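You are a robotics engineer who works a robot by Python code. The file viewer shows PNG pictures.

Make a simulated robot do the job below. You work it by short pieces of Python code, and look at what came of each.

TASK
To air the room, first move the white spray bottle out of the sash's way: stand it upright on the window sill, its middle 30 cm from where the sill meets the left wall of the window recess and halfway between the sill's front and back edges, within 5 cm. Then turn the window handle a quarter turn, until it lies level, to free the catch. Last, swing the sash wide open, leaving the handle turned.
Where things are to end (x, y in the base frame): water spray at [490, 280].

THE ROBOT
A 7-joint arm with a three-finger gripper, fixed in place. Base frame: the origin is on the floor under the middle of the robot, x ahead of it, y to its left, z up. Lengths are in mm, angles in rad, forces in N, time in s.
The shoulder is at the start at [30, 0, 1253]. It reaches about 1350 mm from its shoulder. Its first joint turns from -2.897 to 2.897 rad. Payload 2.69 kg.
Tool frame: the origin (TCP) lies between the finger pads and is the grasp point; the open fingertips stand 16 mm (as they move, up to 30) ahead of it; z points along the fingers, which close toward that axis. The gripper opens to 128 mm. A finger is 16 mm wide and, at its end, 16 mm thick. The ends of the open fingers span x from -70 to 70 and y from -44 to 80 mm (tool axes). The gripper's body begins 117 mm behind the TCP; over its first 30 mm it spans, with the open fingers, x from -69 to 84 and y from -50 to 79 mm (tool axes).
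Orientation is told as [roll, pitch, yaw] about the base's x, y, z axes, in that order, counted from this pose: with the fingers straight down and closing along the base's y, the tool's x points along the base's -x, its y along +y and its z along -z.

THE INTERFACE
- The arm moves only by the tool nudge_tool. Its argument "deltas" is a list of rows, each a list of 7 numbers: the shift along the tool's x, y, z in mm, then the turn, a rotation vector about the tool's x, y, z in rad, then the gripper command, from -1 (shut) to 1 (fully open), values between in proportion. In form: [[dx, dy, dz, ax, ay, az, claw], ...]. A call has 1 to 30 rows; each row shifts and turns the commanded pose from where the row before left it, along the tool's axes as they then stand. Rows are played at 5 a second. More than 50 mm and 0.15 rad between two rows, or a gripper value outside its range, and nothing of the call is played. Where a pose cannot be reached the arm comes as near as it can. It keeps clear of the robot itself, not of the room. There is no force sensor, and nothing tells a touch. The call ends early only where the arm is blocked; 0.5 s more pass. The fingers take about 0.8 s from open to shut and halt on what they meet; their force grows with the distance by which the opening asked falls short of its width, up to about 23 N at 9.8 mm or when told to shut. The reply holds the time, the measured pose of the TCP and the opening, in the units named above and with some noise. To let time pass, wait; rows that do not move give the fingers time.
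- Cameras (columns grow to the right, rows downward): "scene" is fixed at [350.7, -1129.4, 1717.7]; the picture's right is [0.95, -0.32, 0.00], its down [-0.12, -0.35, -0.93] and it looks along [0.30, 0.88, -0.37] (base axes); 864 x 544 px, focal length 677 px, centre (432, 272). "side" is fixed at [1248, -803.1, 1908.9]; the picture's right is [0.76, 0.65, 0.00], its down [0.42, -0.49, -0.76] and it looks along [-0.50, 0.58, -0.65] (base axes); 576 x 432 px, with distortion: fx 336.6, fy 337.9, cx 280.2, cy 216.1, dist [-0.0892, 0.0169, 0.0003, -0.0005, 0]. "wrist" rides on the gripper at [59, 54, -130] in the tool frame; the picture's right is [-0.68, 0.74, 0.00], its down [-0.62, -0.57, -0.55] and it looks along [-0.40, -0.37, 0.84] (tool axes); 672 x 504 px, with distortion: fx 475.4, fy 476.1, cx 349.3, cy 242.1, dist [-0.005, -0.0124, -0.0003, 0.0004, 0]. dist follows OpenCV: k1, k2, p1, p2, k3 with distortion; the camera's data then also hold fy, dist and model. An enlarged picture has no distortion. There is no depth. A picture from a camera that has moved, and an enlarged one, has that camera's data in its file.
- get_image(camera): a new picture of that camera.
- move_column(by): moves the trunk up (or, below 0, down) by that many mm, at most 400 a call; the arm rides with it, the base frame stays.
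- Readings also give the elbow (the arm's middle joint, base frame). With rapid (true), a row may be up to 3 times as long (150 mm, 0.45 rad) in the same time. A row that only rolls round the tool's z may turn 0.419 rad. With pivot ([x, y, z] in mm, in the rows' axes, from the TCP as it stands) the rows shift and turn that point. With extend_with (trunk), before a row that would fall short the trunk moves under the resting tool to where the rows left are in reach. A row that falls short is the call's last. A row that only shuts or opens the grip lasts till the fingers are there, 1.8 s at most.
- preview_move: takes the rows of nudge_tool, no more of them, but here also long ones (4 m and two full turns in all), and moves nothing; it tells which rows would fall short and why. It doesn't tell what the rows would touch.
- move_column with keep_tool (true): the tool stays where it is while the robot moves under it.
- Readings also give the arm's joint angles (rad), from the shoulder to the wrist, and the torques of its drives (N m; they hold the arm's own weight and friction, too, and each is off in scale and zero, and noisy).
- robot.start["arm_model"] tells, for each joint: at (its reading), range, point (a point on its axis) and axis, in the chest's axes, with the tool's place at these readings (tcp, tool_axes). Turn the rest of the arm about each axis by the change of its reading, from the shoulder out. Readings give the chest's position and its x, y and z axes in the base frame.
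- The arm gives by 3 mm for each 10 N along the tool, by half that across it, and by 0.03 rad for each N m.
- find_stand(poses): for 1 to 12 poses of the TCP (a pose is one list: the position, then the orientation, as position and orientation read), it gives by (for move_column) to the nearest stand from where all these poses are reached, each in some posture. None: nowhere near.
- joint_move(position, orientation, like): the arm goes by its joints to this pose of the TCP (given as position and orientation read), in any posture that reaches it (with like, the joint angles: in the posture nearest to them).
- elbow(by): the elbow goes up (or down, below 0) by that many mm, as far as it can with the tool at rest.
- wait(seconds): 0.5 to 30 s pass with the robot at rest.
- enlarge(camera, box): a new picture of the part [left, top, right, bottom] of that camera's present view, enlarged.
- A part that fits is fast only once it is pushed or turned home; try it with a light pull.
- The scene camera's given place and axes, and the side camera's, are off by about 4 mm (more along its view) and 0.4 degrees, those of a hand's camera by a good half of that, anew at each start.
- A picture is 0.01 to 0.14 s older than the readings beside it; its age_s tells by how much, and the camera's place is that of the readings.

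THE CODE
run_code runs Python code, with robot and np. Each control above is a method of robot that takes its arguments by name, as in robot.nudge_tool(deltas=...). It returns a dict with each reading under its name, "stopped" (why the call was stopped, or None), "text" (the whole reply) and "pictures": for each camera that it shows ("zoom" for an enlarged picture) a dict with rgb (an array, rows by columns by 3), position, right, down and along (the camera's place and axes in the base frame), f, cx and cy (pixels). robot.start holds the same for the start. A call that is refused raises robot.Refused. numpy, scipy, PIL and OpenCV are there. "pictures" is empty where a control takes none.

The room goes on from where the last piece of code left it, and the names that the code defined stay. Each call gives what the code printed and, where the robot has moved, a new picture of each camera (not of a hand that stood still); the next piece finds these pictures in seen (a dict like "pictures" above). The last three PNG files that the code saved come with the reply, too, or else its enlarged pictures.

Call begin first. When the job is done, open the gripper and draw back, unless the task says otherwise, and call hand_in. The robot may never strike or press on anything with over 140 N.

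Request:
begin()

```text
The code runs in /workdir/runs/start0.
time_s: 0.0
position: [528.9, 170.8, 1615.8]
orientation: [0.0, 0.0, 0.0]
width: 128.0
joint angles: [-0.332, -0.091, 0.108, 1.456, 0.0, 1.669, 0.332]
joint torques: [0.06, -15.82, -25.37, -15.77, -0.11, 0.01, -0.04]
elbow: [53.3, 7.0, 1802.5]
trunk travel left (down, up): [-200.0, 150.0]
chest position: [1.2, 0.6, 1252.6]
chest axes: [[1.0, 0.0002, -0.0001], [-0.0002, 1.0, 0.0], [0.0001, 0.0, 1.0]]
at 0 s; pictures: scene, wrist, side
```

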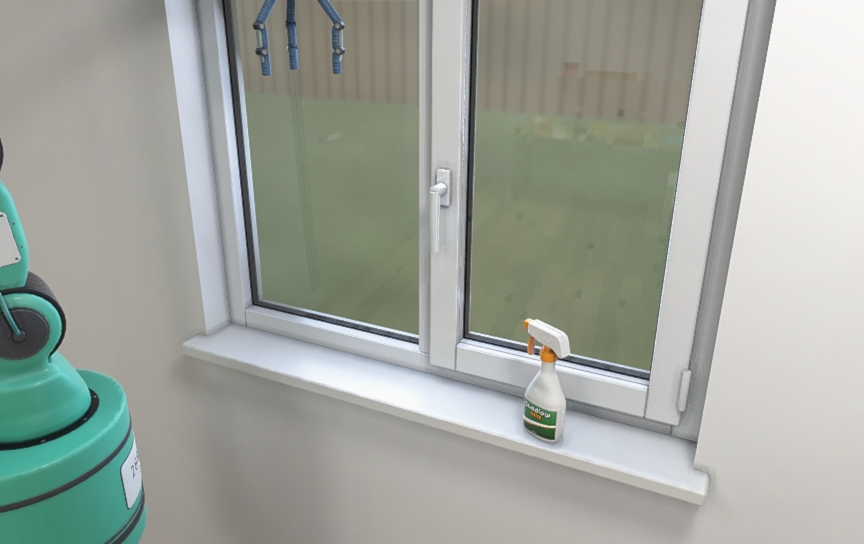

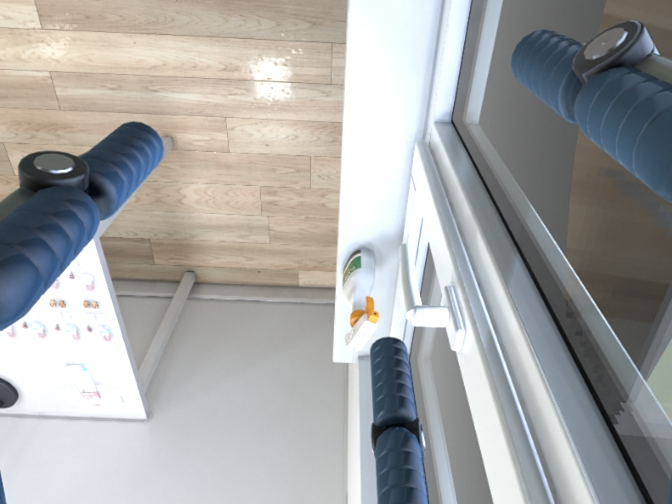

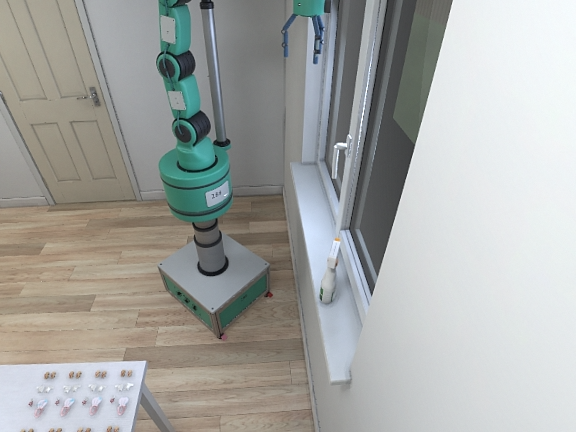

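```python
import pprint
s=robot.start
for k,v in s.items():
    if k=='pictures':
        for c,p in v.items():
            print(c,{kk:(vv if kk!='rgb' else vv.shape) for kk,vv in p.items()})
    else: print(k,v)
r=robot.enlarge(camera='scene',box=[470,290,620,460])
r2=robot.enlarge(camera='scene',box=[380,140,500,280])
print({kk:(vv if kk!='rgb' else vv.shape) for kk,vv in r['pictures']['zoom'].items()})
print(r['text'])
```

```text
stopped None
text time_s: 0.0
position: [528.9, 170.8, 1615.8]
orientation: [0.0, 0.0, 0.0]
width: 128.0
joint angles: [-0.332, -0.091, 0.108, 1.456, 0.0, 1.669, 0.332]
joint torques: [0.06, -15.82, -25.37, -15.77, -0.11, 0.01, -0.04]
elbow: [53.3, 7.0, 1802.5]
trunk travel left (down, up): [-200.0, 150.0]
chest position: [1.2, 0.6, 1252.6]
chest axes: [[1.0, 0.0002, -0.0001], [-0.0002, 1.0, 0.0], [0.0001, 0.0, 1.0]]
time_s 0.0
position [528.9, 170.8, 1615.8]
orientation [0.0, 0.0, 0.0]
width 128.0
joint angles [-0.332, -0.091, 0.108, 1.456, 0.0, 1.669, 0.332]
joint torques [0.06, -15.82, -25.37, -15.77, -0.11, 0.01, -0.04]
elbow [53.3, 7.0, 1802.5]
trunk travel left (down, up) [-200.0, 150.0]
chest position [1.2, 0.6, 1252.6]
chest axes [[1.0, 0.0002, -0.0001], [-0.0002, 1.0, 0.0], [0.0001, 0.0, 1.0]]
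scene {'position': array([  350.7, -1129.4,  1717.7]), 'right': array([ 0.9472, -0.3205,  0.    ]), 'down': array([-0.1179, -0.3485, -0.9299]), 'along': array([ 0.298 ,  0.8808, -0.3679]), 'f': 677.2, 'cx': 432.0, 'cy': 272.0, 'age_s': 0.08, 'rgb': (544, 864, 3)}
wrist {'position': array([ 469.4,  227.4, 1746.4]), 'right': array([6.765e-01, 7.364e-01, 2.000e-04]), 'down': array([ 0.6151, -0.5653,  0.5497]), 'along': array([ 0.4049, -0.3717, -0.8354]), 'f': 475.4, 'cx': 349.3, 'cy': 242.1, 'fy': 476.1, 'dist': array([-0.005 , -0.0124, -0.0003,  0.0004,  0.    ]), 'model': 'radial', 'age_s': 0.093, 'rgb': (504, 672, 3)}
side {'position': array([1248. , -803.1, 1908.9]), 'right': array([0.7569, 0.6536, 0.    ]), 'down': array([ 0.4219, -0.4886, -0.7637]), 'along': array([-0.4992,  0.5781, -0.6455]), 'f': 336.6, 'cx': 280.2, 'cy': 216.1, 'fy': 337.9, 'dist': array([-0.0892,  0.0169,  0.0003, -0.0005,  0.    ]), 'model': 'radial', 'age_s': 0.072, 'rgb': (432, 576, 3)}
arm_model {'at': [-0.33126, -0.09041, 0.10891, 1.45508, 0.0, 1.66784, 0.33109], 'range': [[-2.86234, 2.86234], [-1.46608, 2.05949], [-0.45379, 1.65806], [0.03491, 2.56563], [-2.86234, 2.86234], [-2.00713, 2.00713], [-3.00197, 3.00197]], 'point': [[29.9, 0.0, -177.7], [29.9, -0.1, 0.3], [6.4, -8.2, 274.7], [53.8, 8.1, 549.5], [202.9, 59.4, 610.0], [528.5, 171.4, 643.6], [528.5, 171.4, 573.6]], 'axis': [[0.0001, 0.0, -1.0], [-0.3253, 0.9456, 0.0], [-0.3253, 0.9456, 0.0], [-0.3253, 0.9456, 0.0], [0.9412, 0.3237, 0.097], [-0.3253, 0.9456, 0.0], [0.0001, 0.0, -1.0]], 'slides': [False, False, False, False, False, False, False], 'tcp': [528.6, 171.4, 363.6], 'tool_axes': [[-1.0, -0.0003, -0.0001], [-0.0003, 1.0, 0.0], [0.0001, 0.0, -1.0]]}
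{'position': array([  350.7, -1129.4,  1717.7]), 'right': array([ 0.9472, -0.3205,  0.    ]), 'down': array([-0.1179, -0.3485, -0.9299]), 'along': array([ 0.298 ,  0.8808, -0.3679]), 'f': 2167.0, 'cx': 70.4, 'cy': -57.6, 'age_s': 0.08, 'rgb': (544, 864, 3)}
3.20 times; it has an f, cx and cy of its own
at 0 s; pictures: 002_zoom.png, 003_zoom.png
```

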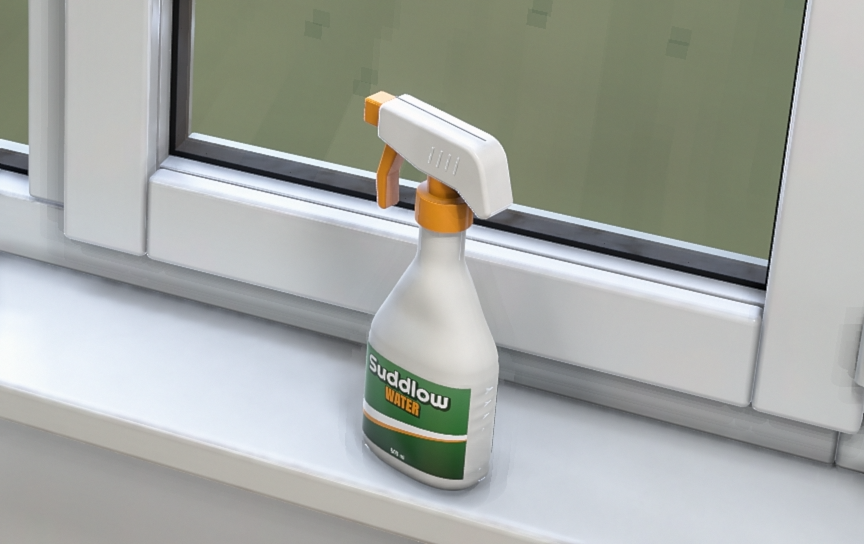

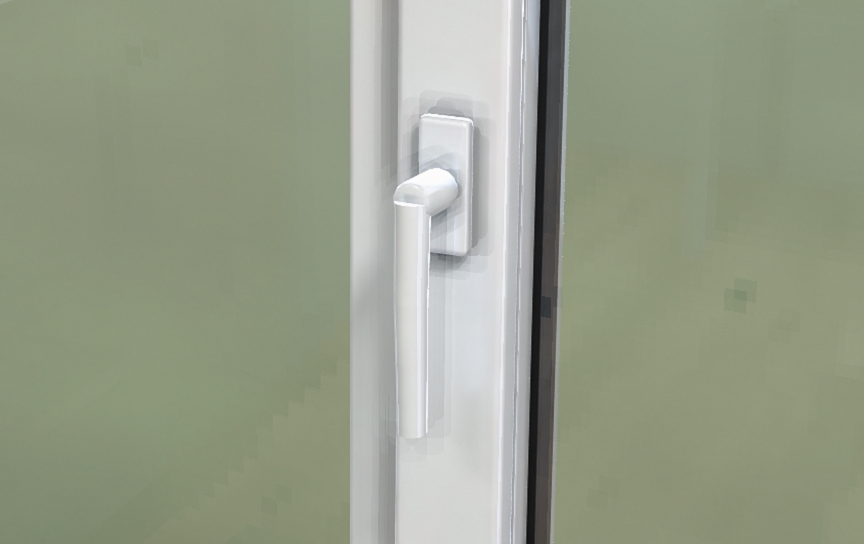

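```python
import numpy as np, cv2
from PIL import Image, ImageDraw
from scipy.spatial.transform import Rotation as Rot
np.set_printoptions(precision=3,suppress=True)
def Kd(p):
    return np.array([[p['f'],0,p['cx']],[0,p.get('fy',p['f']),p['cy']],[0,0,1.]]), np.array(p.get('dist',np.zeros(5)),float)
def Rc(p):
    M=np.array([p['right'],p['down'],p['along']],float)
    u,_,vt=np.linalg.svd(M); return u@vt
def ray(p,uv):
    K,d=Kd(p)
    xy=cv2.undistortPointsIter(np.array([[uv]],float),K,d,None,None,(3,50,1e-9))[0,0]
    v=Rc(p).T@np.array([xy[0],xy[1],1.]); return np.array(p['position'],float), v/np.linalg.norm(v)
def proj(p,X):
    K,d=Kd(p); X=np.atleast_2d(np.array(X,float))
    Xc=(X-np.array(p['position']))@Rc(p).T
    return cv2.projectPoints(Xc,np.zeros(3),np.zeros(3),K,d)[0][:,0]
def tri(*obs):
    A=np.zeros((3,3));b=np.zeros(3);rs=[]
    for p,uv in obs:
        o,v=ray(p,uv);M=np.eye(3)-np.outer(v,v);A+=M;b+=M@o;rs.append((o,M))
    X=np.linalg.solve(A,b)
    return X,np.array([np.linalg.norm(M@(X-o)) for o,M in rs])
def onplane(p,uv,n,c):
    o,v=ray(p,uv);n=np.array(n,float);return o+v*(c-n@o)/(n@v)
def onz(p,uv,z): return onplane(p,uv,[0,0,1],z)
def zoom(cam,box): return robot.enlarge(camera=cam,box=box)['pictures']['zoom']
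def save(p,name):
    Image.fromarray(p['rgb'] if isinstance(p,dict) else p).save(name)
P0=robot.start['pictures']
zb=r['pictures']['zoom']; zh=r2['pictures']['zoom']
s1=zoom('side',[290,225,370,315]); s2=zoom('side',[310,120,380,190]); w1=zoom('wrist',[320,230,480,370])
```

```text
at 0 s; pictures: 004_zoom.png, 005_zoom.png, 006_zoom.png
```

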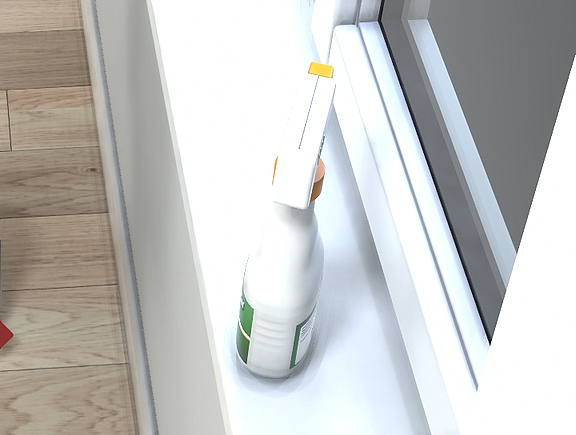

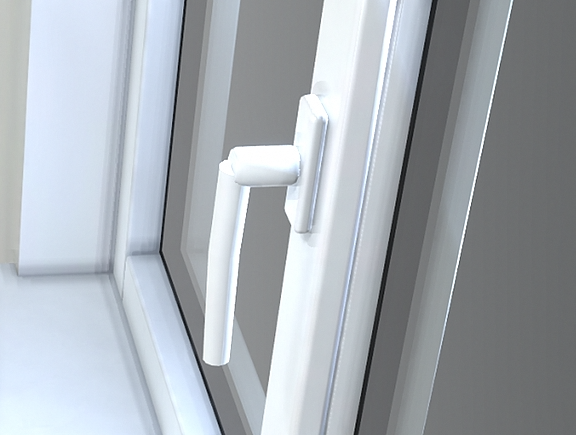

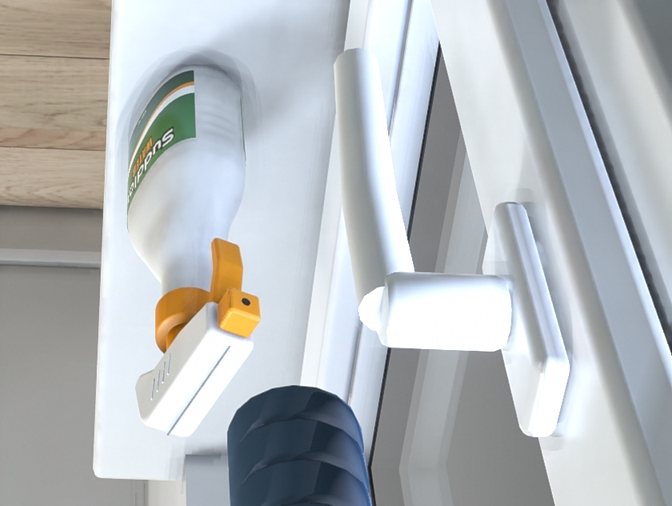

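```python
a1=zoom('scene',[165,280,285,380]); a2=zoom('scene',[630,350,750,520]); a3=zoom('side',[275,135,345,195])
```

```text
at 0 s; pictures: 007_zoom.png, 008_zoom.png, 009_zoom.png
```

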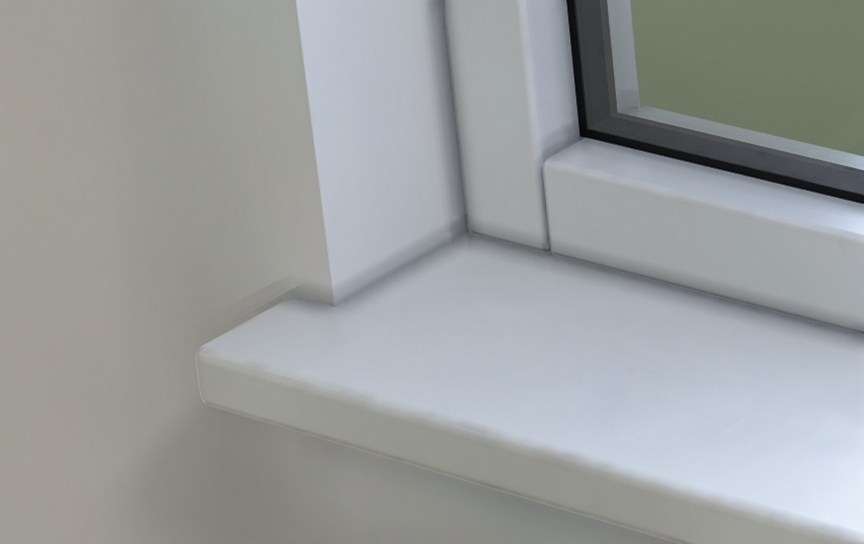

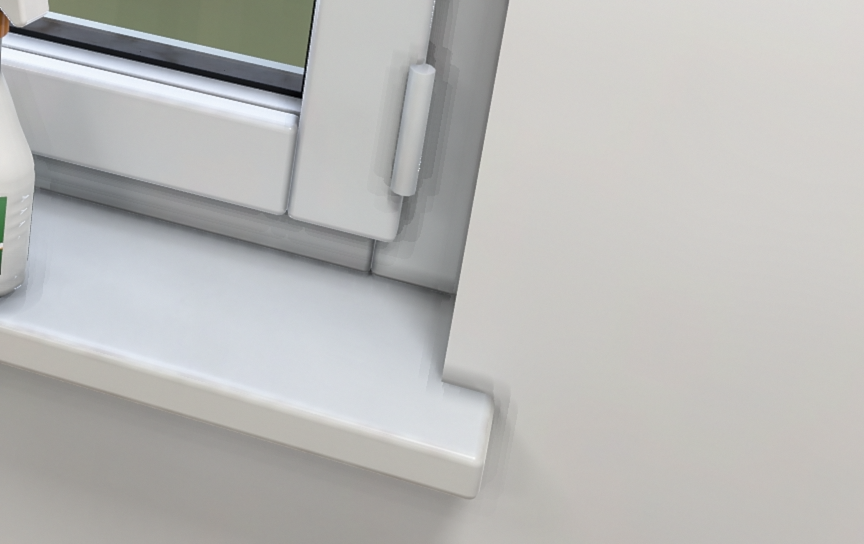

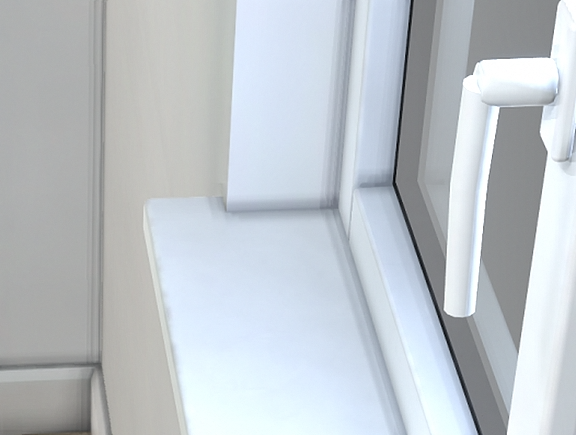

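```python
a4=zoom('side',[310,310,390,400]); a5=zoom('wrist',[310,300,410,400]); a6=zoom('wrist',[380,80,500,200])
```

```text
at 0 s; pictures: 010_zoom.png, 011_zoom.png, 012_zoom.png
```

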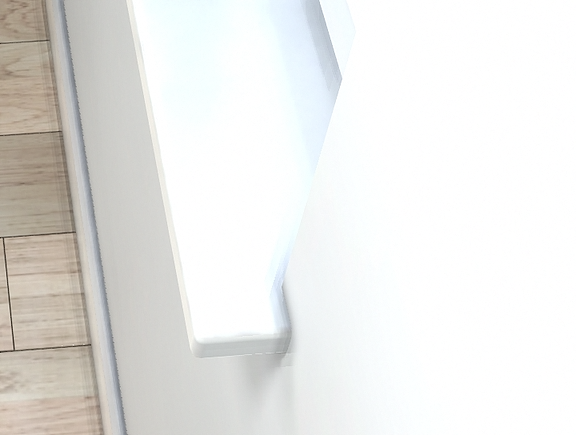

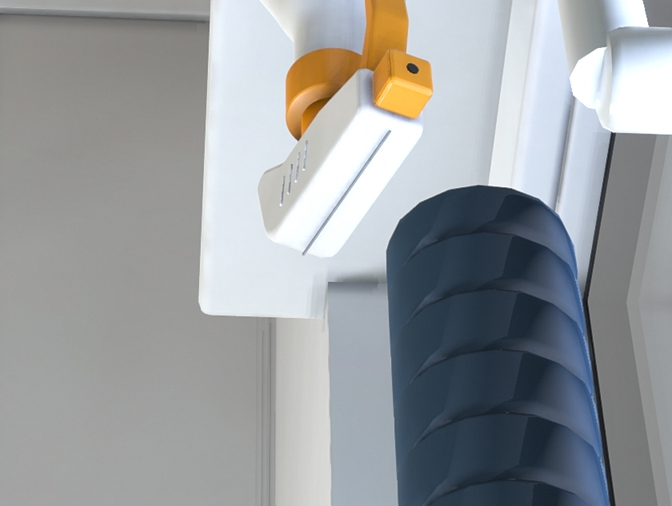

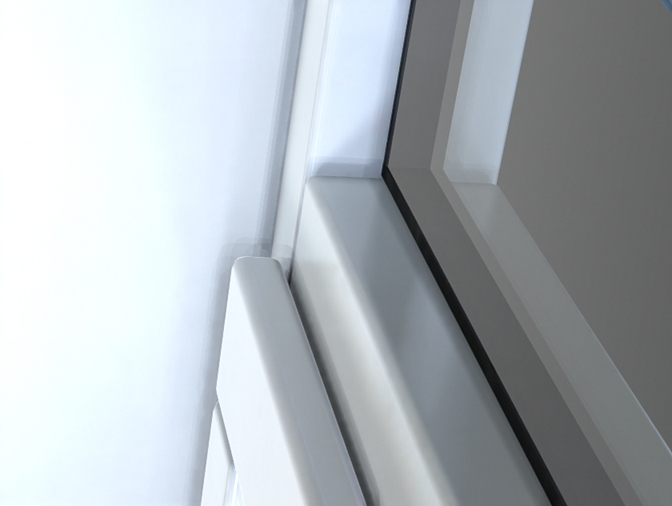

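```python
pts={
'sillFL':[(a1,(199,352)),(a3,(146,201))],
'recessLfront':[(a1,(333,304)),(a3,(226,211))],
'recessLback':[(a1,(468,232)),(a3,(339,208))],
'glassLL':[(a1,(581,136)),(a3,(394,185))],
'sillFR':[(a2,(481,460)),(a4,(194,342)),(a5,(201,314))],
'recessRfront':[(a2,(442,380)),(a4,(273,287)),(a5,(328,282))],
'handletip':[(zh,(413,435)),(s2,(216,362)),(w1,(355,55))],
'handlehubfront':[(zh,(409,195)),(s2,(232,166)),(w1,(378,308))],
'plate top':[(zh,(446,117)),(s2,(314,105)),(w1,(542,432))],
'nozzletop':[(zb,(378,96)),(s1,(321,68)),(w1,(238,322))],
'headback':[(zb,(495,142)),(s1,(296,154)),(w1,(170,434))],
'sashBL':[(zb,(65,236)),(a6,(234,259))],
}
Q={}
for k,o in pts.items():
    X,e=tri(*o);Q[k]=X;print(k,X,e)
u=Q['sillFR']-Q['sillFL'];print(u,np.degrees(np.arctan2(u[1],u[0])))
u=Q['recessRfront']-Q['recessLfront'];print(u,np.degrees(np.arctan2(u[1],u[0])))
```

```text
sillFL [247.265 442.641 948.468] [4.404 4.404]
recessLfront [305.054 467.086 951.24 ] [4.241 4.241]
recessLback [367.522 525.266 951.454] [3.861 3.861]
glassLL [422.974 510.795 999.464] [3.844 3.844]
sillFR [1088.601 -396.158  942.891] [1.191 2.308 1.684]
recessRfront [1109.728 -336.076  945.605] [1.606 4.432 3.717]
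handletip [ 755.722   56.247 1261.188] [3.896 3.705 2.662]
handlehubfront [ 752.826   51.311 1386.421] [4.237 3.799 2.29 ]
plate top [ 782.961   74.758 1421.57 ] [1.278 3.526 3.98 ]
nozzletop [ 886.382 -104.608 1167.979] [1.344 1.935 1.251]
headback [ 919.587 -178.284 1167.196] [3.548 4.292 3.429]
sashBL [765.319 108.116 985.144] [0.199 0.199]
[ 841.336 -838.799   -5.576] -44.91345626098143
[ 804.674 -803.162   -5.634] -44.94610017650296
at 0 s; pictures: none, as the robot has not moved
```

```python
R0=np.diag([-1.,1,-1])
U=np.array([1,-1,0])/2**.5; N=np.array([1,1,0])/2**.5; Z=np.array([0,0,1.])
W=np.array([U,N,Z]).T   # window coords -> base
def w2b(p): return W@np.array(p,float)
def b2w(p): return np.array(p,float)@W
def o2R(o): return Rot.from_euler('xyz',o).as_matrix()@R0
def R2o(R): return Rot.from_matrix(R@R0.T).as_euler('xyz')
ST={'p':np.array(s['position']),'R':o2R(s['orientation']),'claw':1.0,'last':s}
def rows_for(poses,claw=None):
    p,R=ST['p'],ST['R'];rows=[]
    for i,(q,S) in enumerate(poses):
        d=R.T@(q-p);a=Rot.from_matrix(R.T@S).as_rotvec()
        c=ST['claw'] if claw is None else (claw[i] if hasattr(claw,'__len__') else claw)
        rows.append([*map(float,d),*map(float,a),float(c)]);p,R=q,S
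    return rows
def interp(p,R,q,S,step=30,astep=0.1,ease=True):
    rv=Rot.from_matrix(R.T@S).as_rotvec()
    n=max(1,int(np.ceil(max(np.linalg.norm(q-p)/step,np.linalg.norm(rv)/astep))))
    if ease and n>=3:
        w=np.array([.3,.65]+[1]*(n-1)+[.65,.3]); w=w/w.sum()*1.0
        if w.max()>1/n: 
            w=np.array([.3,.65]+[1]*n+[.65,.3]); w=w/w.sum()
        ts=np.cumsum(w)
    else: ts=np.arange(1,n+1)/n
    return [(p+(q-p)*t,R@Rot.from_rotvec(rv*t).as_matrix()) for t in ts]
def report(r):
    pm=np.array(r['position']);Rm=o2R(r['orientation'])
    print('t',r['time_s'],'w',b2w(pm).round(1),'err(w)',b2w(pm-ST['p']).round(1),'rot err',b2w(Rot.from_matrix(Rm@ST['R'].T).as_rotvec()).round(3),'width',r['width'],'stopped',r['stopped'])
    print('   q',r['joint angles'],'tq',r['joint torques'],'elbow(w)',b2w(r['elbow']).round(0))
def play(poses,claw=None,quiet=False,**kw):
    for i in range(0,len(poses),30):
        ch=poses[i:i+30]
        cl=claw[i:i+30] if hasattr(claw,'__len__') else claw
        rows=rows_for(ch,cl)
        r=robot.nudge_tool(deltas=rows,**kw)
        ST['p'],ST['R']=ch[-1];ST['claw']=rows[-1][6];ST['last']=r
        if r['stopped']:
            report(r);print(r['text']);sync(r);return r
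    if not quiet: report(r)
    return r
def sync(r):
    ST['p']=np.array(r['position']);ST['R']=o2R(r['orientation']);ST['last']=r
def goto(pw=None,R=None,claw=None,step=30,astep=0.1,**kw):
    q=ST['p'] if pw is None else w2b(pw); S=ST['R'] if R is None else R
    return play(interp(ST['p'],ST['R'],q,S,step,astep),claw,**kw)
def prev(*targets):
    rows=rows_for([(w2b(pw),R) for pw,R in targets]); r=robot.preview_move(deltas=rows); print(r['text']); return r
def grip(c,n=1): return play([(ST['p'],ST['R'])]*n,c)
def Rw(z,y):
    z=w2b(z);z/=np.linalg.norm(z);y=w2b(y);y-=z*(y@z);y/=np.linalg.norm(y);return np.array([np.cross(y,z),y,z]).T
def dirw(deg): return np.array([np.cos(np.radians(deg)),np.sin(np.radians(deg)),0])
for k,X in Q.items(): print(k,b2w(X).round(1))
print('target',b2w([490,280,0]))
Rb=Rw([0,0,-1],dirw(249))
prev(([300,380,1600],ST['R']),([560,380,1400],Rb))
```

```text
sillFL [-138.2  487.8  948.5]
recessLfront [-114.6  546.   951.2]
recessLback [-111.5  631.3  951.5]
glassLL [-62.1 660.3 999.5]
sillFR [1049.9  489.6  942.9]
recessRfront [1022.3  547.1  945.6]
handletip [ 494.6  574.1 1261.2]
handlehubfront [ 496.   568.6 1386.4]
plate top [ 500.8  606.5 1421.6]
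nozzletop [ 700.7  552.8 1168. ]
headback [ 776.3  524.2 1167.2]
sashBL [464.7 617.6 985.1]
target [148.492 544.472   0.   ]
every row is in reach
at 0 s; pictures: scene, wrist, side
```

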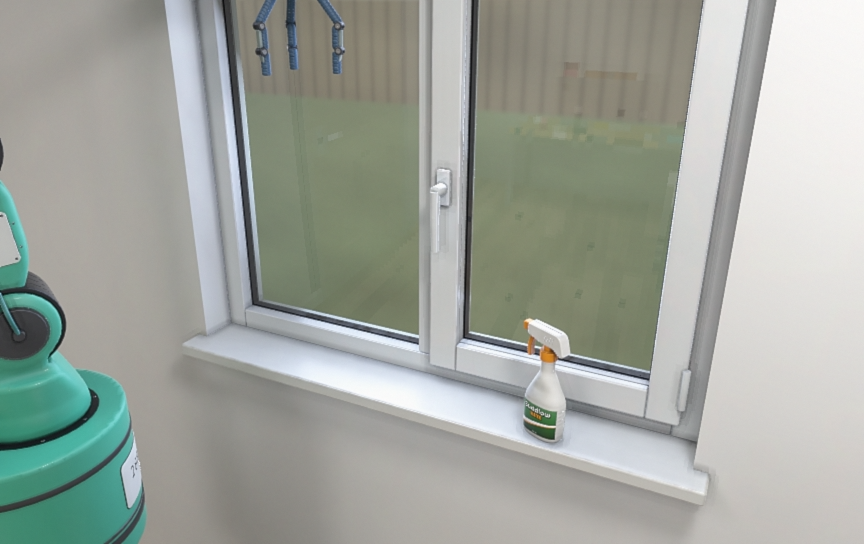

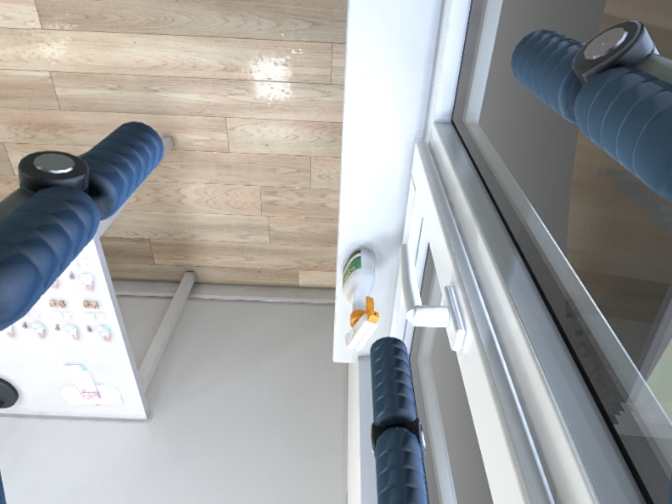

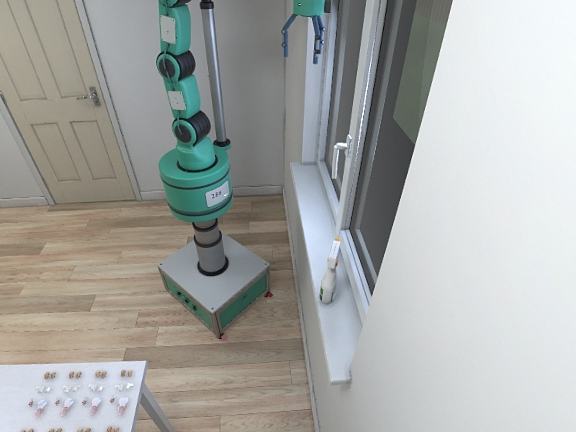

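```python
goto([330,400,1600])
r=goto([600,380,1300],Rb)
```

```text
t 2.1 w [ 329.6  400.6 1598.9] err(w) [-0.4  0.6 -1.1] rot err [0.001 0.001 0.   ] width 128.0 stopped None
   q [-0.103, -0.178, 0.131, 1.552, 0.002, 1.635, 0.103] tq [0.35, -12.4, -23.8, -16.01, -0.14, 0.04, -0.06] elbow(w) [  11.    7. 1804.]
t 7.2 w [ 599.2  378.9 1298.3] err(w) [-0.8 -1.1 -1.7] rot err [ 0.004  0.001 -0.002] width 128.0 stopped None
   q [0.232, 0.127, 0.339, 1.538, 0.003, 1.134, -2.222] tq [-0.36, -26.23, -33.81, -15.21, -0.22, -0.07, -0.02] elbow(w) [ 190.  123. 1754.]
at 7 s; pictures: scene, wrist, side
```

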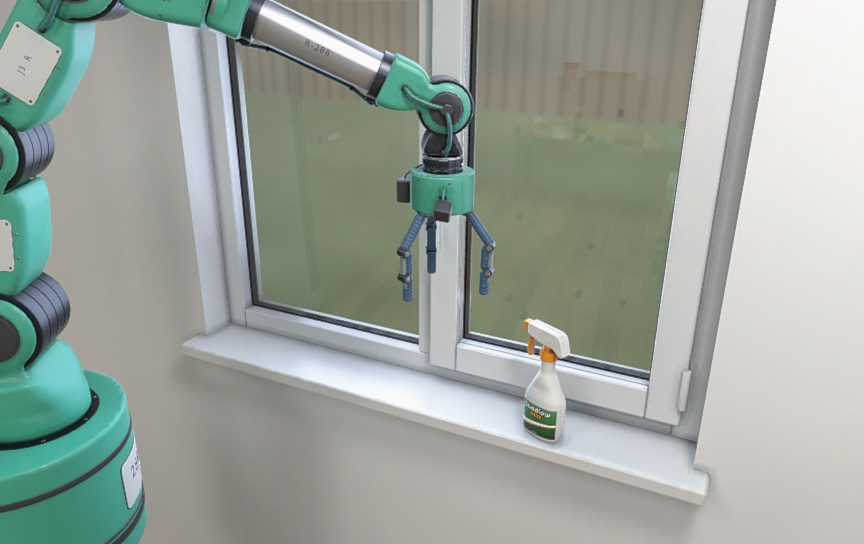

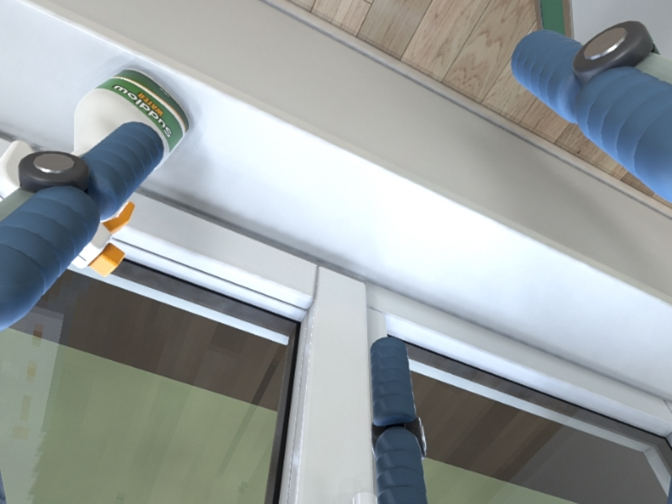

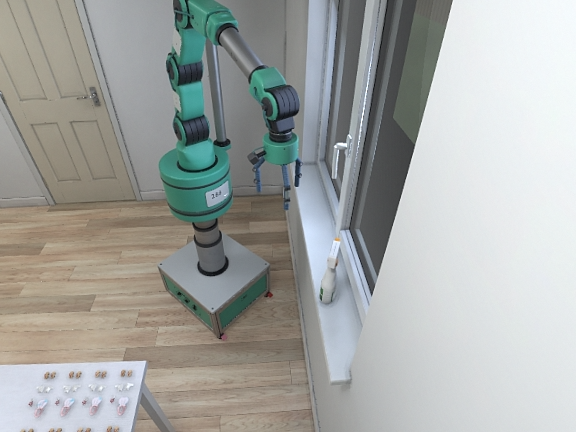

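```python
V1=seen['wrist']
g_open=zoom('scene',[370,150,530,320])
r=grip(-0.4); g_mid=zoom('scene',[370,150,530,320]); V1b=robot.get_image(camera='wrist')['pictures']['wrist']
r=grip(-1); g_shut=zoom('scene',[370,150,530,320]); pg=np.array(r['position']); Rg=o2R(r['orientation'])
gs_side=zoom('side',[240,125,330,225])
im=np.hstack([g['rgb'][:,220:660] for g in (g_open,g_mid,g_shut)]); save(im,'g.png'); save(gs_side,'gs.png'); save(V1b,'v1b.png')
```

```text
t 8.2 w [ 598.6  379.2 1299.1] err(w) [-1.4 -0.8 -0.9] rot err [ 0.004  0.001 -0.002] width 37.9 stopped None
   q [0.232, 0.127, 0.339, 1.538, 0.003, 1.134, -2.222] tq [0.3, -25.78, -33.63, -15.36, -0.12, 0.08, -0.06] elbow(w) [ 190.  123. 1754.]
t 8.8 w [ 598.7  379.2 1298.8] err(w) [-1.3 -0.8 -1.2] rot err [ 0.004  0.001 -0.002] width 2.3 stopped None
   q [0.232, 0.127, 0.339, 1.538, 0.003, 1.134, -2.222] tq [0.03, -26.21, -33.35, -15.35, -0.16, -0.06, -0.03] elbow(w) [ 190.  123. 1754.]
at 9 s; pictures: scene, wrist, side, g.png, gs.png, v1b.png
```

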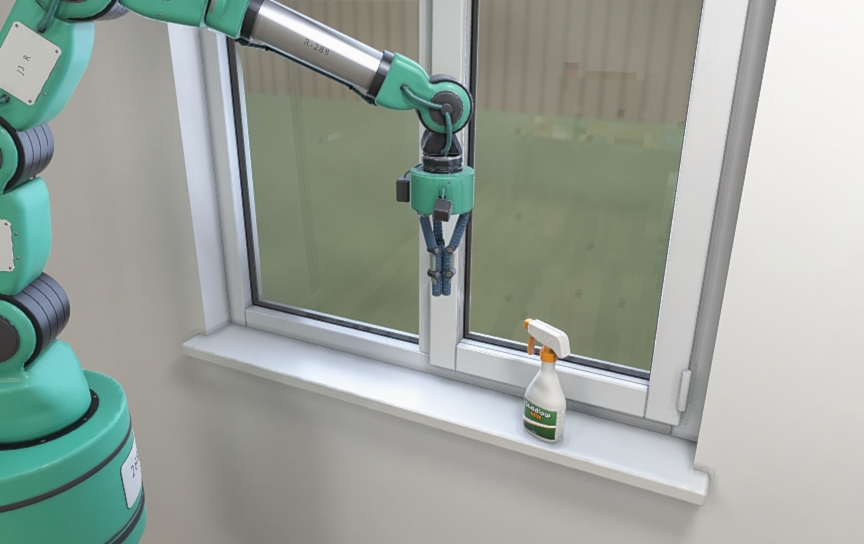

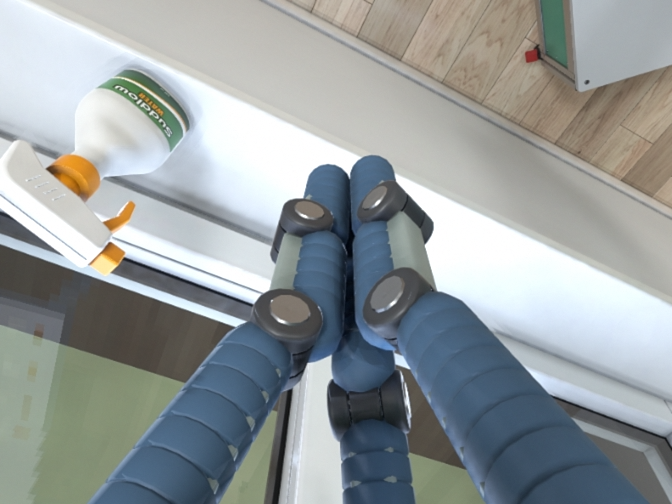

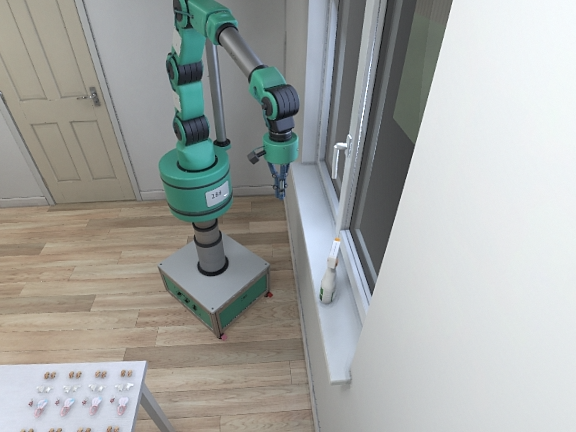

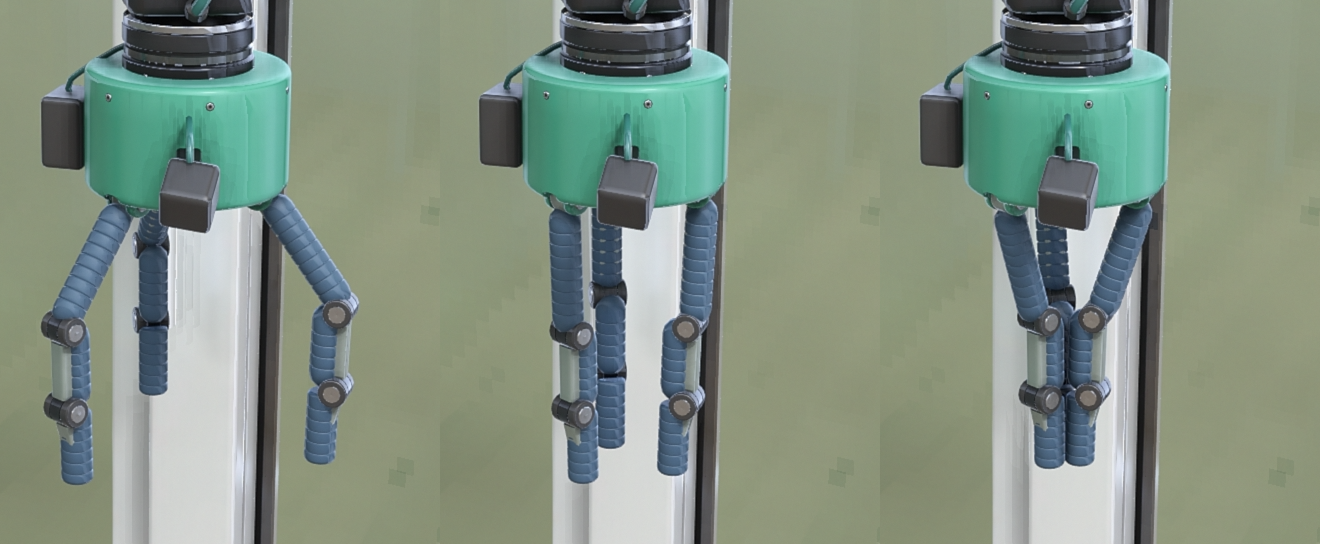

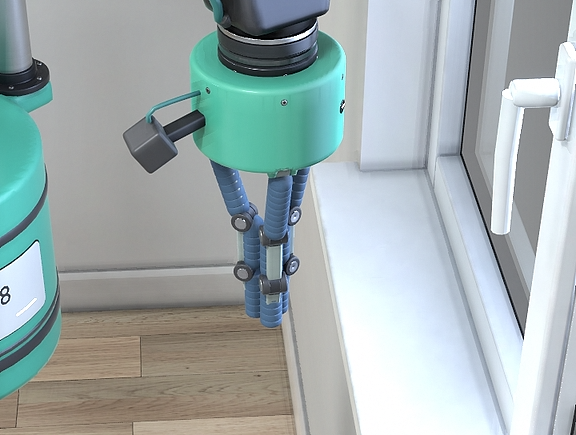

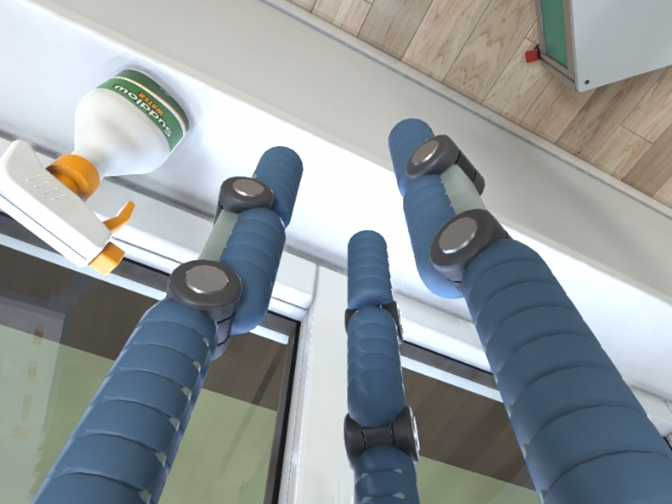

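```python
r=goto([700,440,1290],Rb,claw=1.0); V2=r['pictures']['wrist']
r=goto([800,460,1280],Rb); V3=r['pictures']['wrist']
r=goto([742,530,1270],Rb); V4=r['pictures']['wrist']
save(V2,'v2.png');save(V3,'v3.png')
```

```text
t 10.6 w [ 699.4  438.8 1288.8] err(w) [-0.6 -1.2 -1.2] rot err [ 0.001  0.002 -0.001] width 127.8 stopped None
   q [0.234, 0.374, 0.278, 1.271, 0.002, 1.22, -2.224] tq [-0.26, -33.31, -36.69, -15.49, -0.14, 0.05, 0.02] elbow(w) [ 280.  180. 1702.]
Traceback (most recent call last):
  File "code9", line 2, in <module>
    r=goto([700,440,1290],Rb,claw=1.0); V2=r['pictures']['wrist']
                                           ~~~~~~~~~~~~~^^^^^^^^^
KeyError: 'wrist'
at 11 s; pictures: scene, wrist, side
```

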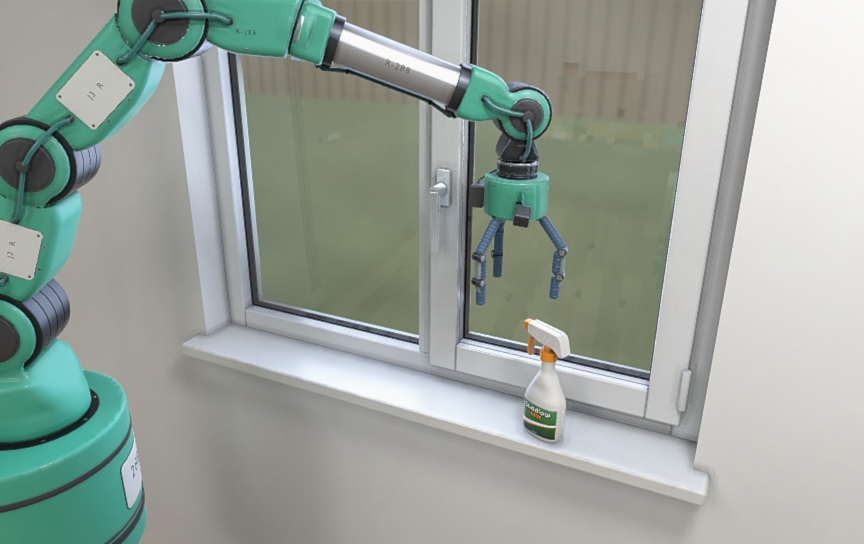

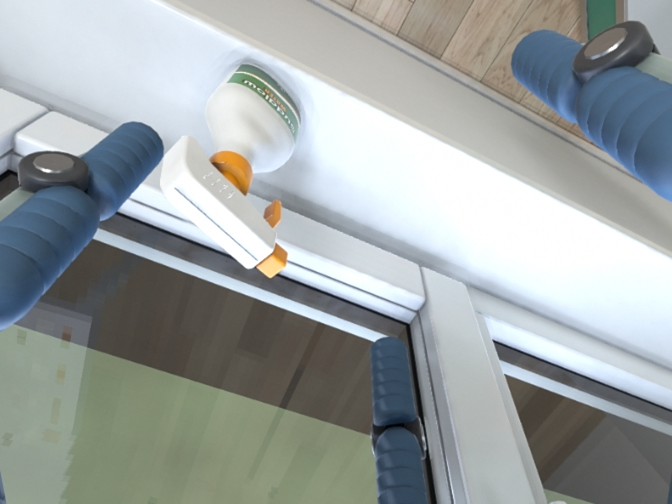

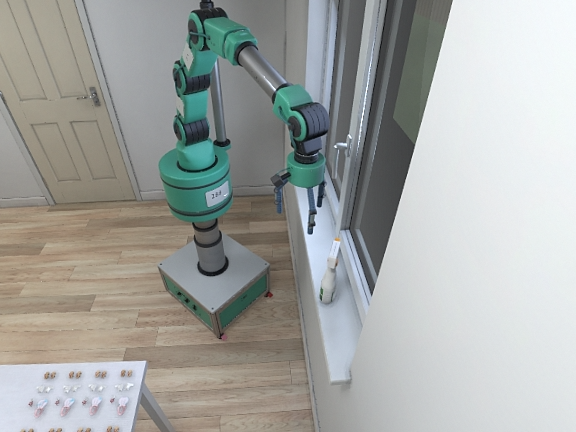

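```python
def img(c): return robot.get_image(camera=c)['pictures'][c]
def zoom_at(cam,pw,half=70):
    p=img(cam); u,v=proj(p,w2b(pw))[0]; h,w=p['rgb'].shape[:2]
    hx=half*w/h
    u=np.clip(u,hx,w-hx); v=np.clip(v,half,h-half)
    return zoom(cam,[int(round(u-hx)),int(round(v-half)),int(round(u+hx)),int(round(v+half))])
V2=zoom_at('wrist',[740,535,1110],125)
r=goto([800,450,1280],Rb); V3=zoom_at('wrist',[740,535,1110],125)
r=goto([742,525,1270],Rb); V4=zoom_at('wrist',[740,535,1130],125)
```

```text
t 12.4 w [ 799.1  450.1 1279.8] err(w) [-0.9  0.1 -0.2] rot err [ 0.003  0.001 -0.001] width 127.8 stopped None
   q [0.283, 0.599, 0.201, 1.019, 0.003, 1.325, -2.272] tq [-0.43, -38.83, -38.79, -15.75, -0.21, 0.02, -0.02] elbow(w) [ 356.  206. 1641.]
t 14.2 w [ 741.3  524.1 1269.5] err(w) [-0.7 -0.9 -0.5] rot err [ 0.002 -0.001 -0.001] width 127.8 stopped None
   q [0.176, 0.571, 0.222, 1.058, 0.002, 1.292, -2.164] tq [0.07, -38.54, -39.3, -16.02, -0.05, 0.06, -0.04] elbow(w) [ 331.  235. 1648.]
at 14 s; pictures: scene, wrist, side, 029_zoom.png, 032_zoom.png, 035_zoom.png
```

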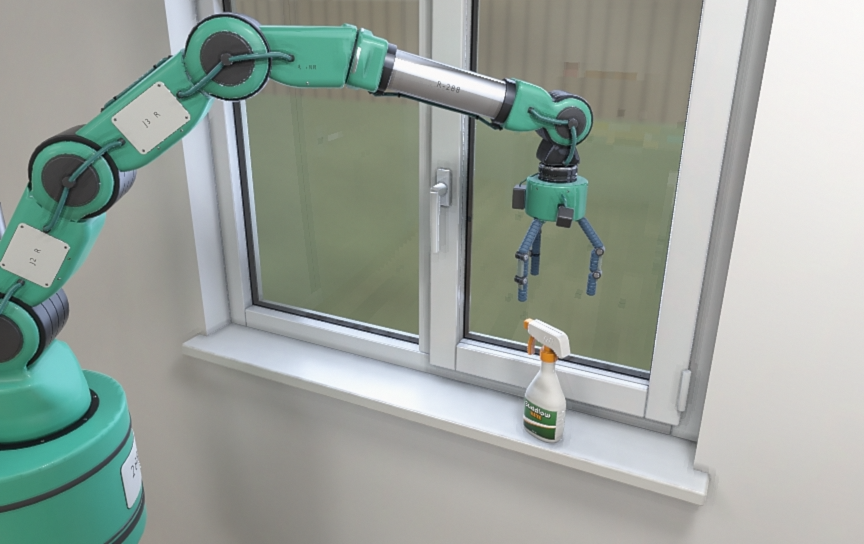

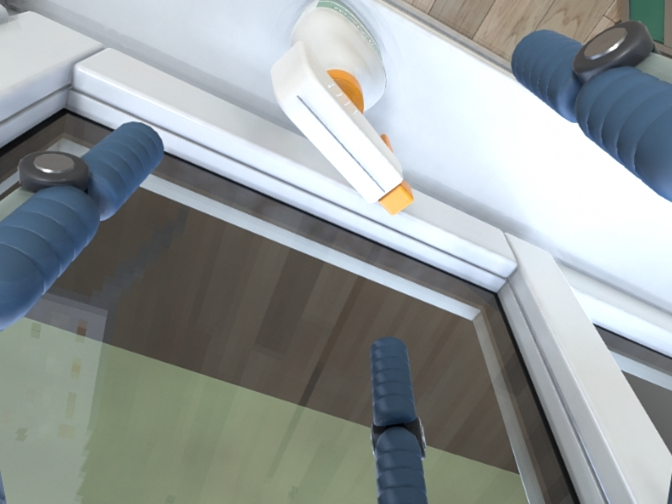

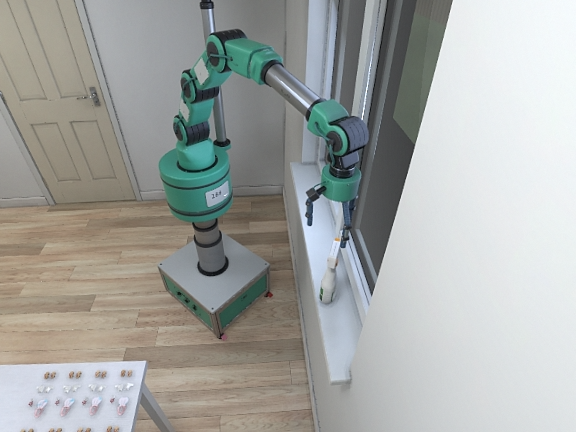

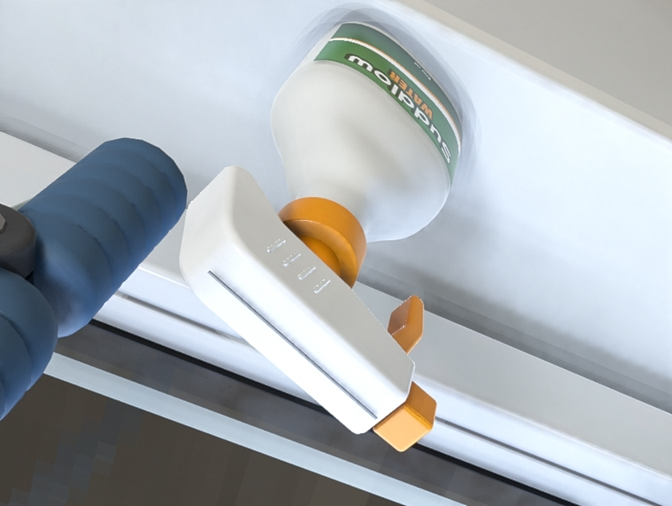

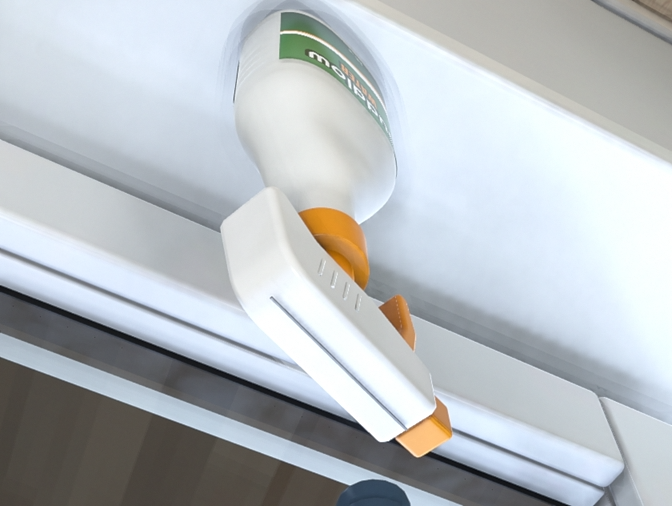

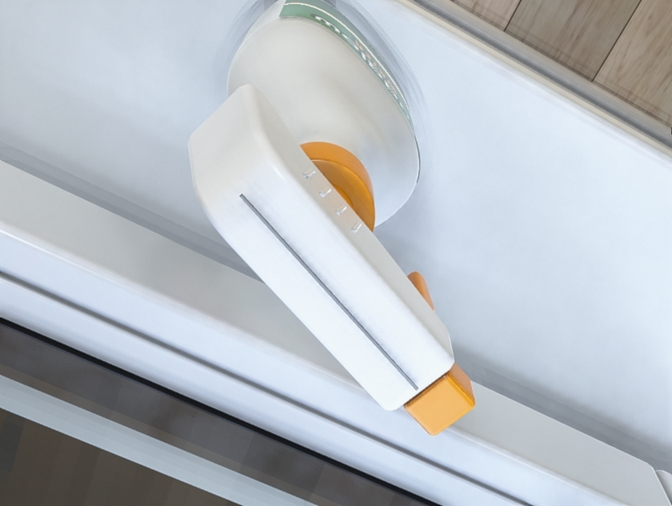

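```python
def T(name,*o):
    X,e=tri(*o);print(name,b2w(X).round(1),e.round(1));return b2w(X)
gb=T('groove back',(V2,(209,271)),(V3,(272,297)),(V4,(241,195)))
gf=T('groove front',(V2,(377,417)),(V3,(406,428)),(V4,(417,388)))
T('noz top corner far',(V2,(402,451)),(V3,(417,457)),(V4,(433,435)))
T('noz top corner near',(V2,(431,428)),(V3,(451,436)),(V4,(474,404)))
T('trig tip',(V2,(415,296)),(V3,(400,296)),(V4,(415,273)))
T('rib1',(V2,(275,245)),(V3,(322,266)),(V4,(309,175)))
T('rib4',(V2,(322,287)),(V3,(358,301)),(V4,(356,228)))
T('back bottom',(V2,(233,167)),(V3,(271,188)),(V4,(247,85)))
T('label corner',(V2,(314,60)),(V3,(279,58)),(V4,(280,17)))
d=gf-gb; print(np.degrees(np.arctan2(d[1],d[0])))
# sill edge / sash features in wrist views
V4f=seen['wrist']
T('sash joint BL',(V1,(318,265)),(V4f,(503,232)),(V3,(600,398)))
for p,uvs in ((V1,[(140,55),(400,181),(660,305)]),(V2,[(460,27),(660,137)]),(V4,[(450,22),(660,143)])):
    print([b2w(onz(p,uv,948)).round(1) for uv in uvs])
```

```text
groove back [ 770.3  523.  1173.6] [0.9 0.9 0.1]
groove front [ 709.5  548.4 1175.6] [0.9 1.  0.2]
noz top corner far [ 696.9  561.5 1170.6] [0.9 1.2 0.3]
noz top corner near [ 692.2  547.7 1171.7] [0.8 1.1 0.3]
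trig tip [ 708.7  541.7 1107.1] [1.  0.9 0.2]
rib1 [ 756.9  515.7 1157.4] [0.8 0.6 0.3]
rib4 [ 740.   523.  1156.5] [0.3 0.5 0.2]
back bottom [ 778.6  508.  1136.3] [0.8 0.9 0.3]
label corner [ 778.2  505.6 1022.7] [0.9 0.9 0.5]
157.25964719428669
sash joint BL [523.3 614.1 990.3] [1.6 0.2 1.8]
[array([769.8, 489.9, 948. ]), array([479. , 495.1, 948. ]), array([ 78.5, 499.2, 948. ])]
[array([729.4, 485.2, 948. ]), array([617.8, 489.5, 948. ])]
[array([711.8, 485.3, 948. ]), array([601. , 486.2, 948. ])]
at 14 s; pictures: none, as the robot has not moved
```

```python
hd=dirw(157.3); hn=dirw(247.3)  # hn: toward the room
c0=gf@hn
def bp(p,uv,off=0):
    X=b2w(onplane(p,uv,w2b(hn),c0+off)); return np.array([(X-gb)@hd,X[2]]).round(1)
print('scene: groove',bp(zb,(487,139)),bp(zb,(400,97)))
print('collar l,r',bp(zb,(415,208)),bp(zb,(473,214)),'neck',bp(zb,(419,245)),bp(zb,(465,250)))
print('body l r',bp(zb,(362,420)),bp(zb,(492,455)))
print('head side outline',[bp(zb,uv,12) for uv in [(380,106),(379,137),(425,172),(455,188),(476,214),(487,218),(484,170),(476,152)]])
print('V2 collar',bp(V2,(281,212)),bp(V2,(366,240)),' V2 body',bp(V2,(272,120)),bp(V2,(452,190)))
print('V3 collar',bp(V3,(300,212)),bp(V3,(368,252)),' V3 body',bp(V3,(235,120)),bp(V3,(397,175)))
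print('V2 head outline',[bp(V2,uv,12) for uv in [(233,167),(250,175),(279,215),(414,362),(410,390),(233,230)]])
print('trigger',[bp(V2,uv,5) for uv in [(415,296),(424,330),(407,352),(388,330)]])
print('ribs off',(np.array([756.9,515.7,0])@hn-c0),(np.array([740,523,0])@hn-c0))
```

```text
scene: groove [  -5.5 1172.5] [  58.2 1175.3]
collar l,r [  41.9 1109.6] [   0.1 1123. ] neck [  37.2 1087.1] [   3.8 1098.1]
body l r [ 72.4 948.6] [-26.8 975.1]
head side outline [array([  62.6, 1171.7]), array([  62. , 1152.1]), array([  26.8, 1143.3]), array([   4.8, 1141.8]), array([ -11. , 1131.9]), array([ -18.7, 1132.6]), array([ -14.1, 1160.7]), array([  -7.7, 1169.3])]
V2 collar [   8.6 1114.7] [  40.9 1084.6]  V2 body [ -11.7 1064.1] [ 73.1 974.9]
V3 collar [  13.  1104.9] [  55.3 1080.3]  V3 body [ -23.2 1085.2] [ 93.2 954.3]
V2 head outline [array([ -13.5, 1137.1]), array([  -8.2, 1133.4]), array([   5.7, 1140.2]), array([  66.9, 1153.2]), array([  67.8, 1168.6]), array([  -3.1, 1166.1])]
trigger [array([  65.1, 1101.6]), array([  72.5, 1117.4]), array([  67.7, 1138.4]), array([  58.2, 1135.8])]
ribs off 11.931193299232632 11.718477361482996
at 14 s; pictures: none, as the robot has not moved
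```

```python
Rb=Rw([0,0,-1],hn)
axis0=gb+22*hd; axis0[2]=0
axis0=axis0+(c0-axis0@hn)*hn
pg=axis0-6.7*hn+np.array([0,0,1160.])
print(axis0,pg)
goto(pg+[0,0,70],Rb,claw=0.45)
r=goto(pg,step=12)
z1=zoom_at('scene',pg,70); z2=zoom_at('side',pg,40)
```

```text
[750.054 531.497   0.   ] [ 752.64   537.678 1160.   ]
t 15.1 w [ 751.9  537.3 1229.1] err(w) [-0.7 -0.4 -0.9] rot err [0.001 0.002 0.001] width 92.7 stopped None
   q [0.171, 0.623, 0.23, 1.031, 0.002, 1.258, -2.133] tq [-0.01, -39.94, -39.7, -15.44, -0.02, 0.0, -0.07] elbow(w) [ 346.  253. 1621.]
t 17.1 w [ 751.4  537.  1160.4] err(w) [-1.2 -0.6  0.4] rot err [0.003 0.001 0.001] width 92.7 stopped None
   q [0.171, 0.639, 0.279, 1.068, 0.002, 1.155, -2.133] tq [-0.03, -41.06, -40.4, -15.45, -0.09, -0.05, -0.02] elbow(w) [ 353.  258. 1605.]
at 17 s; pictures: scene, wrist, side, 040_zoom.png, 042_zoom.png
```

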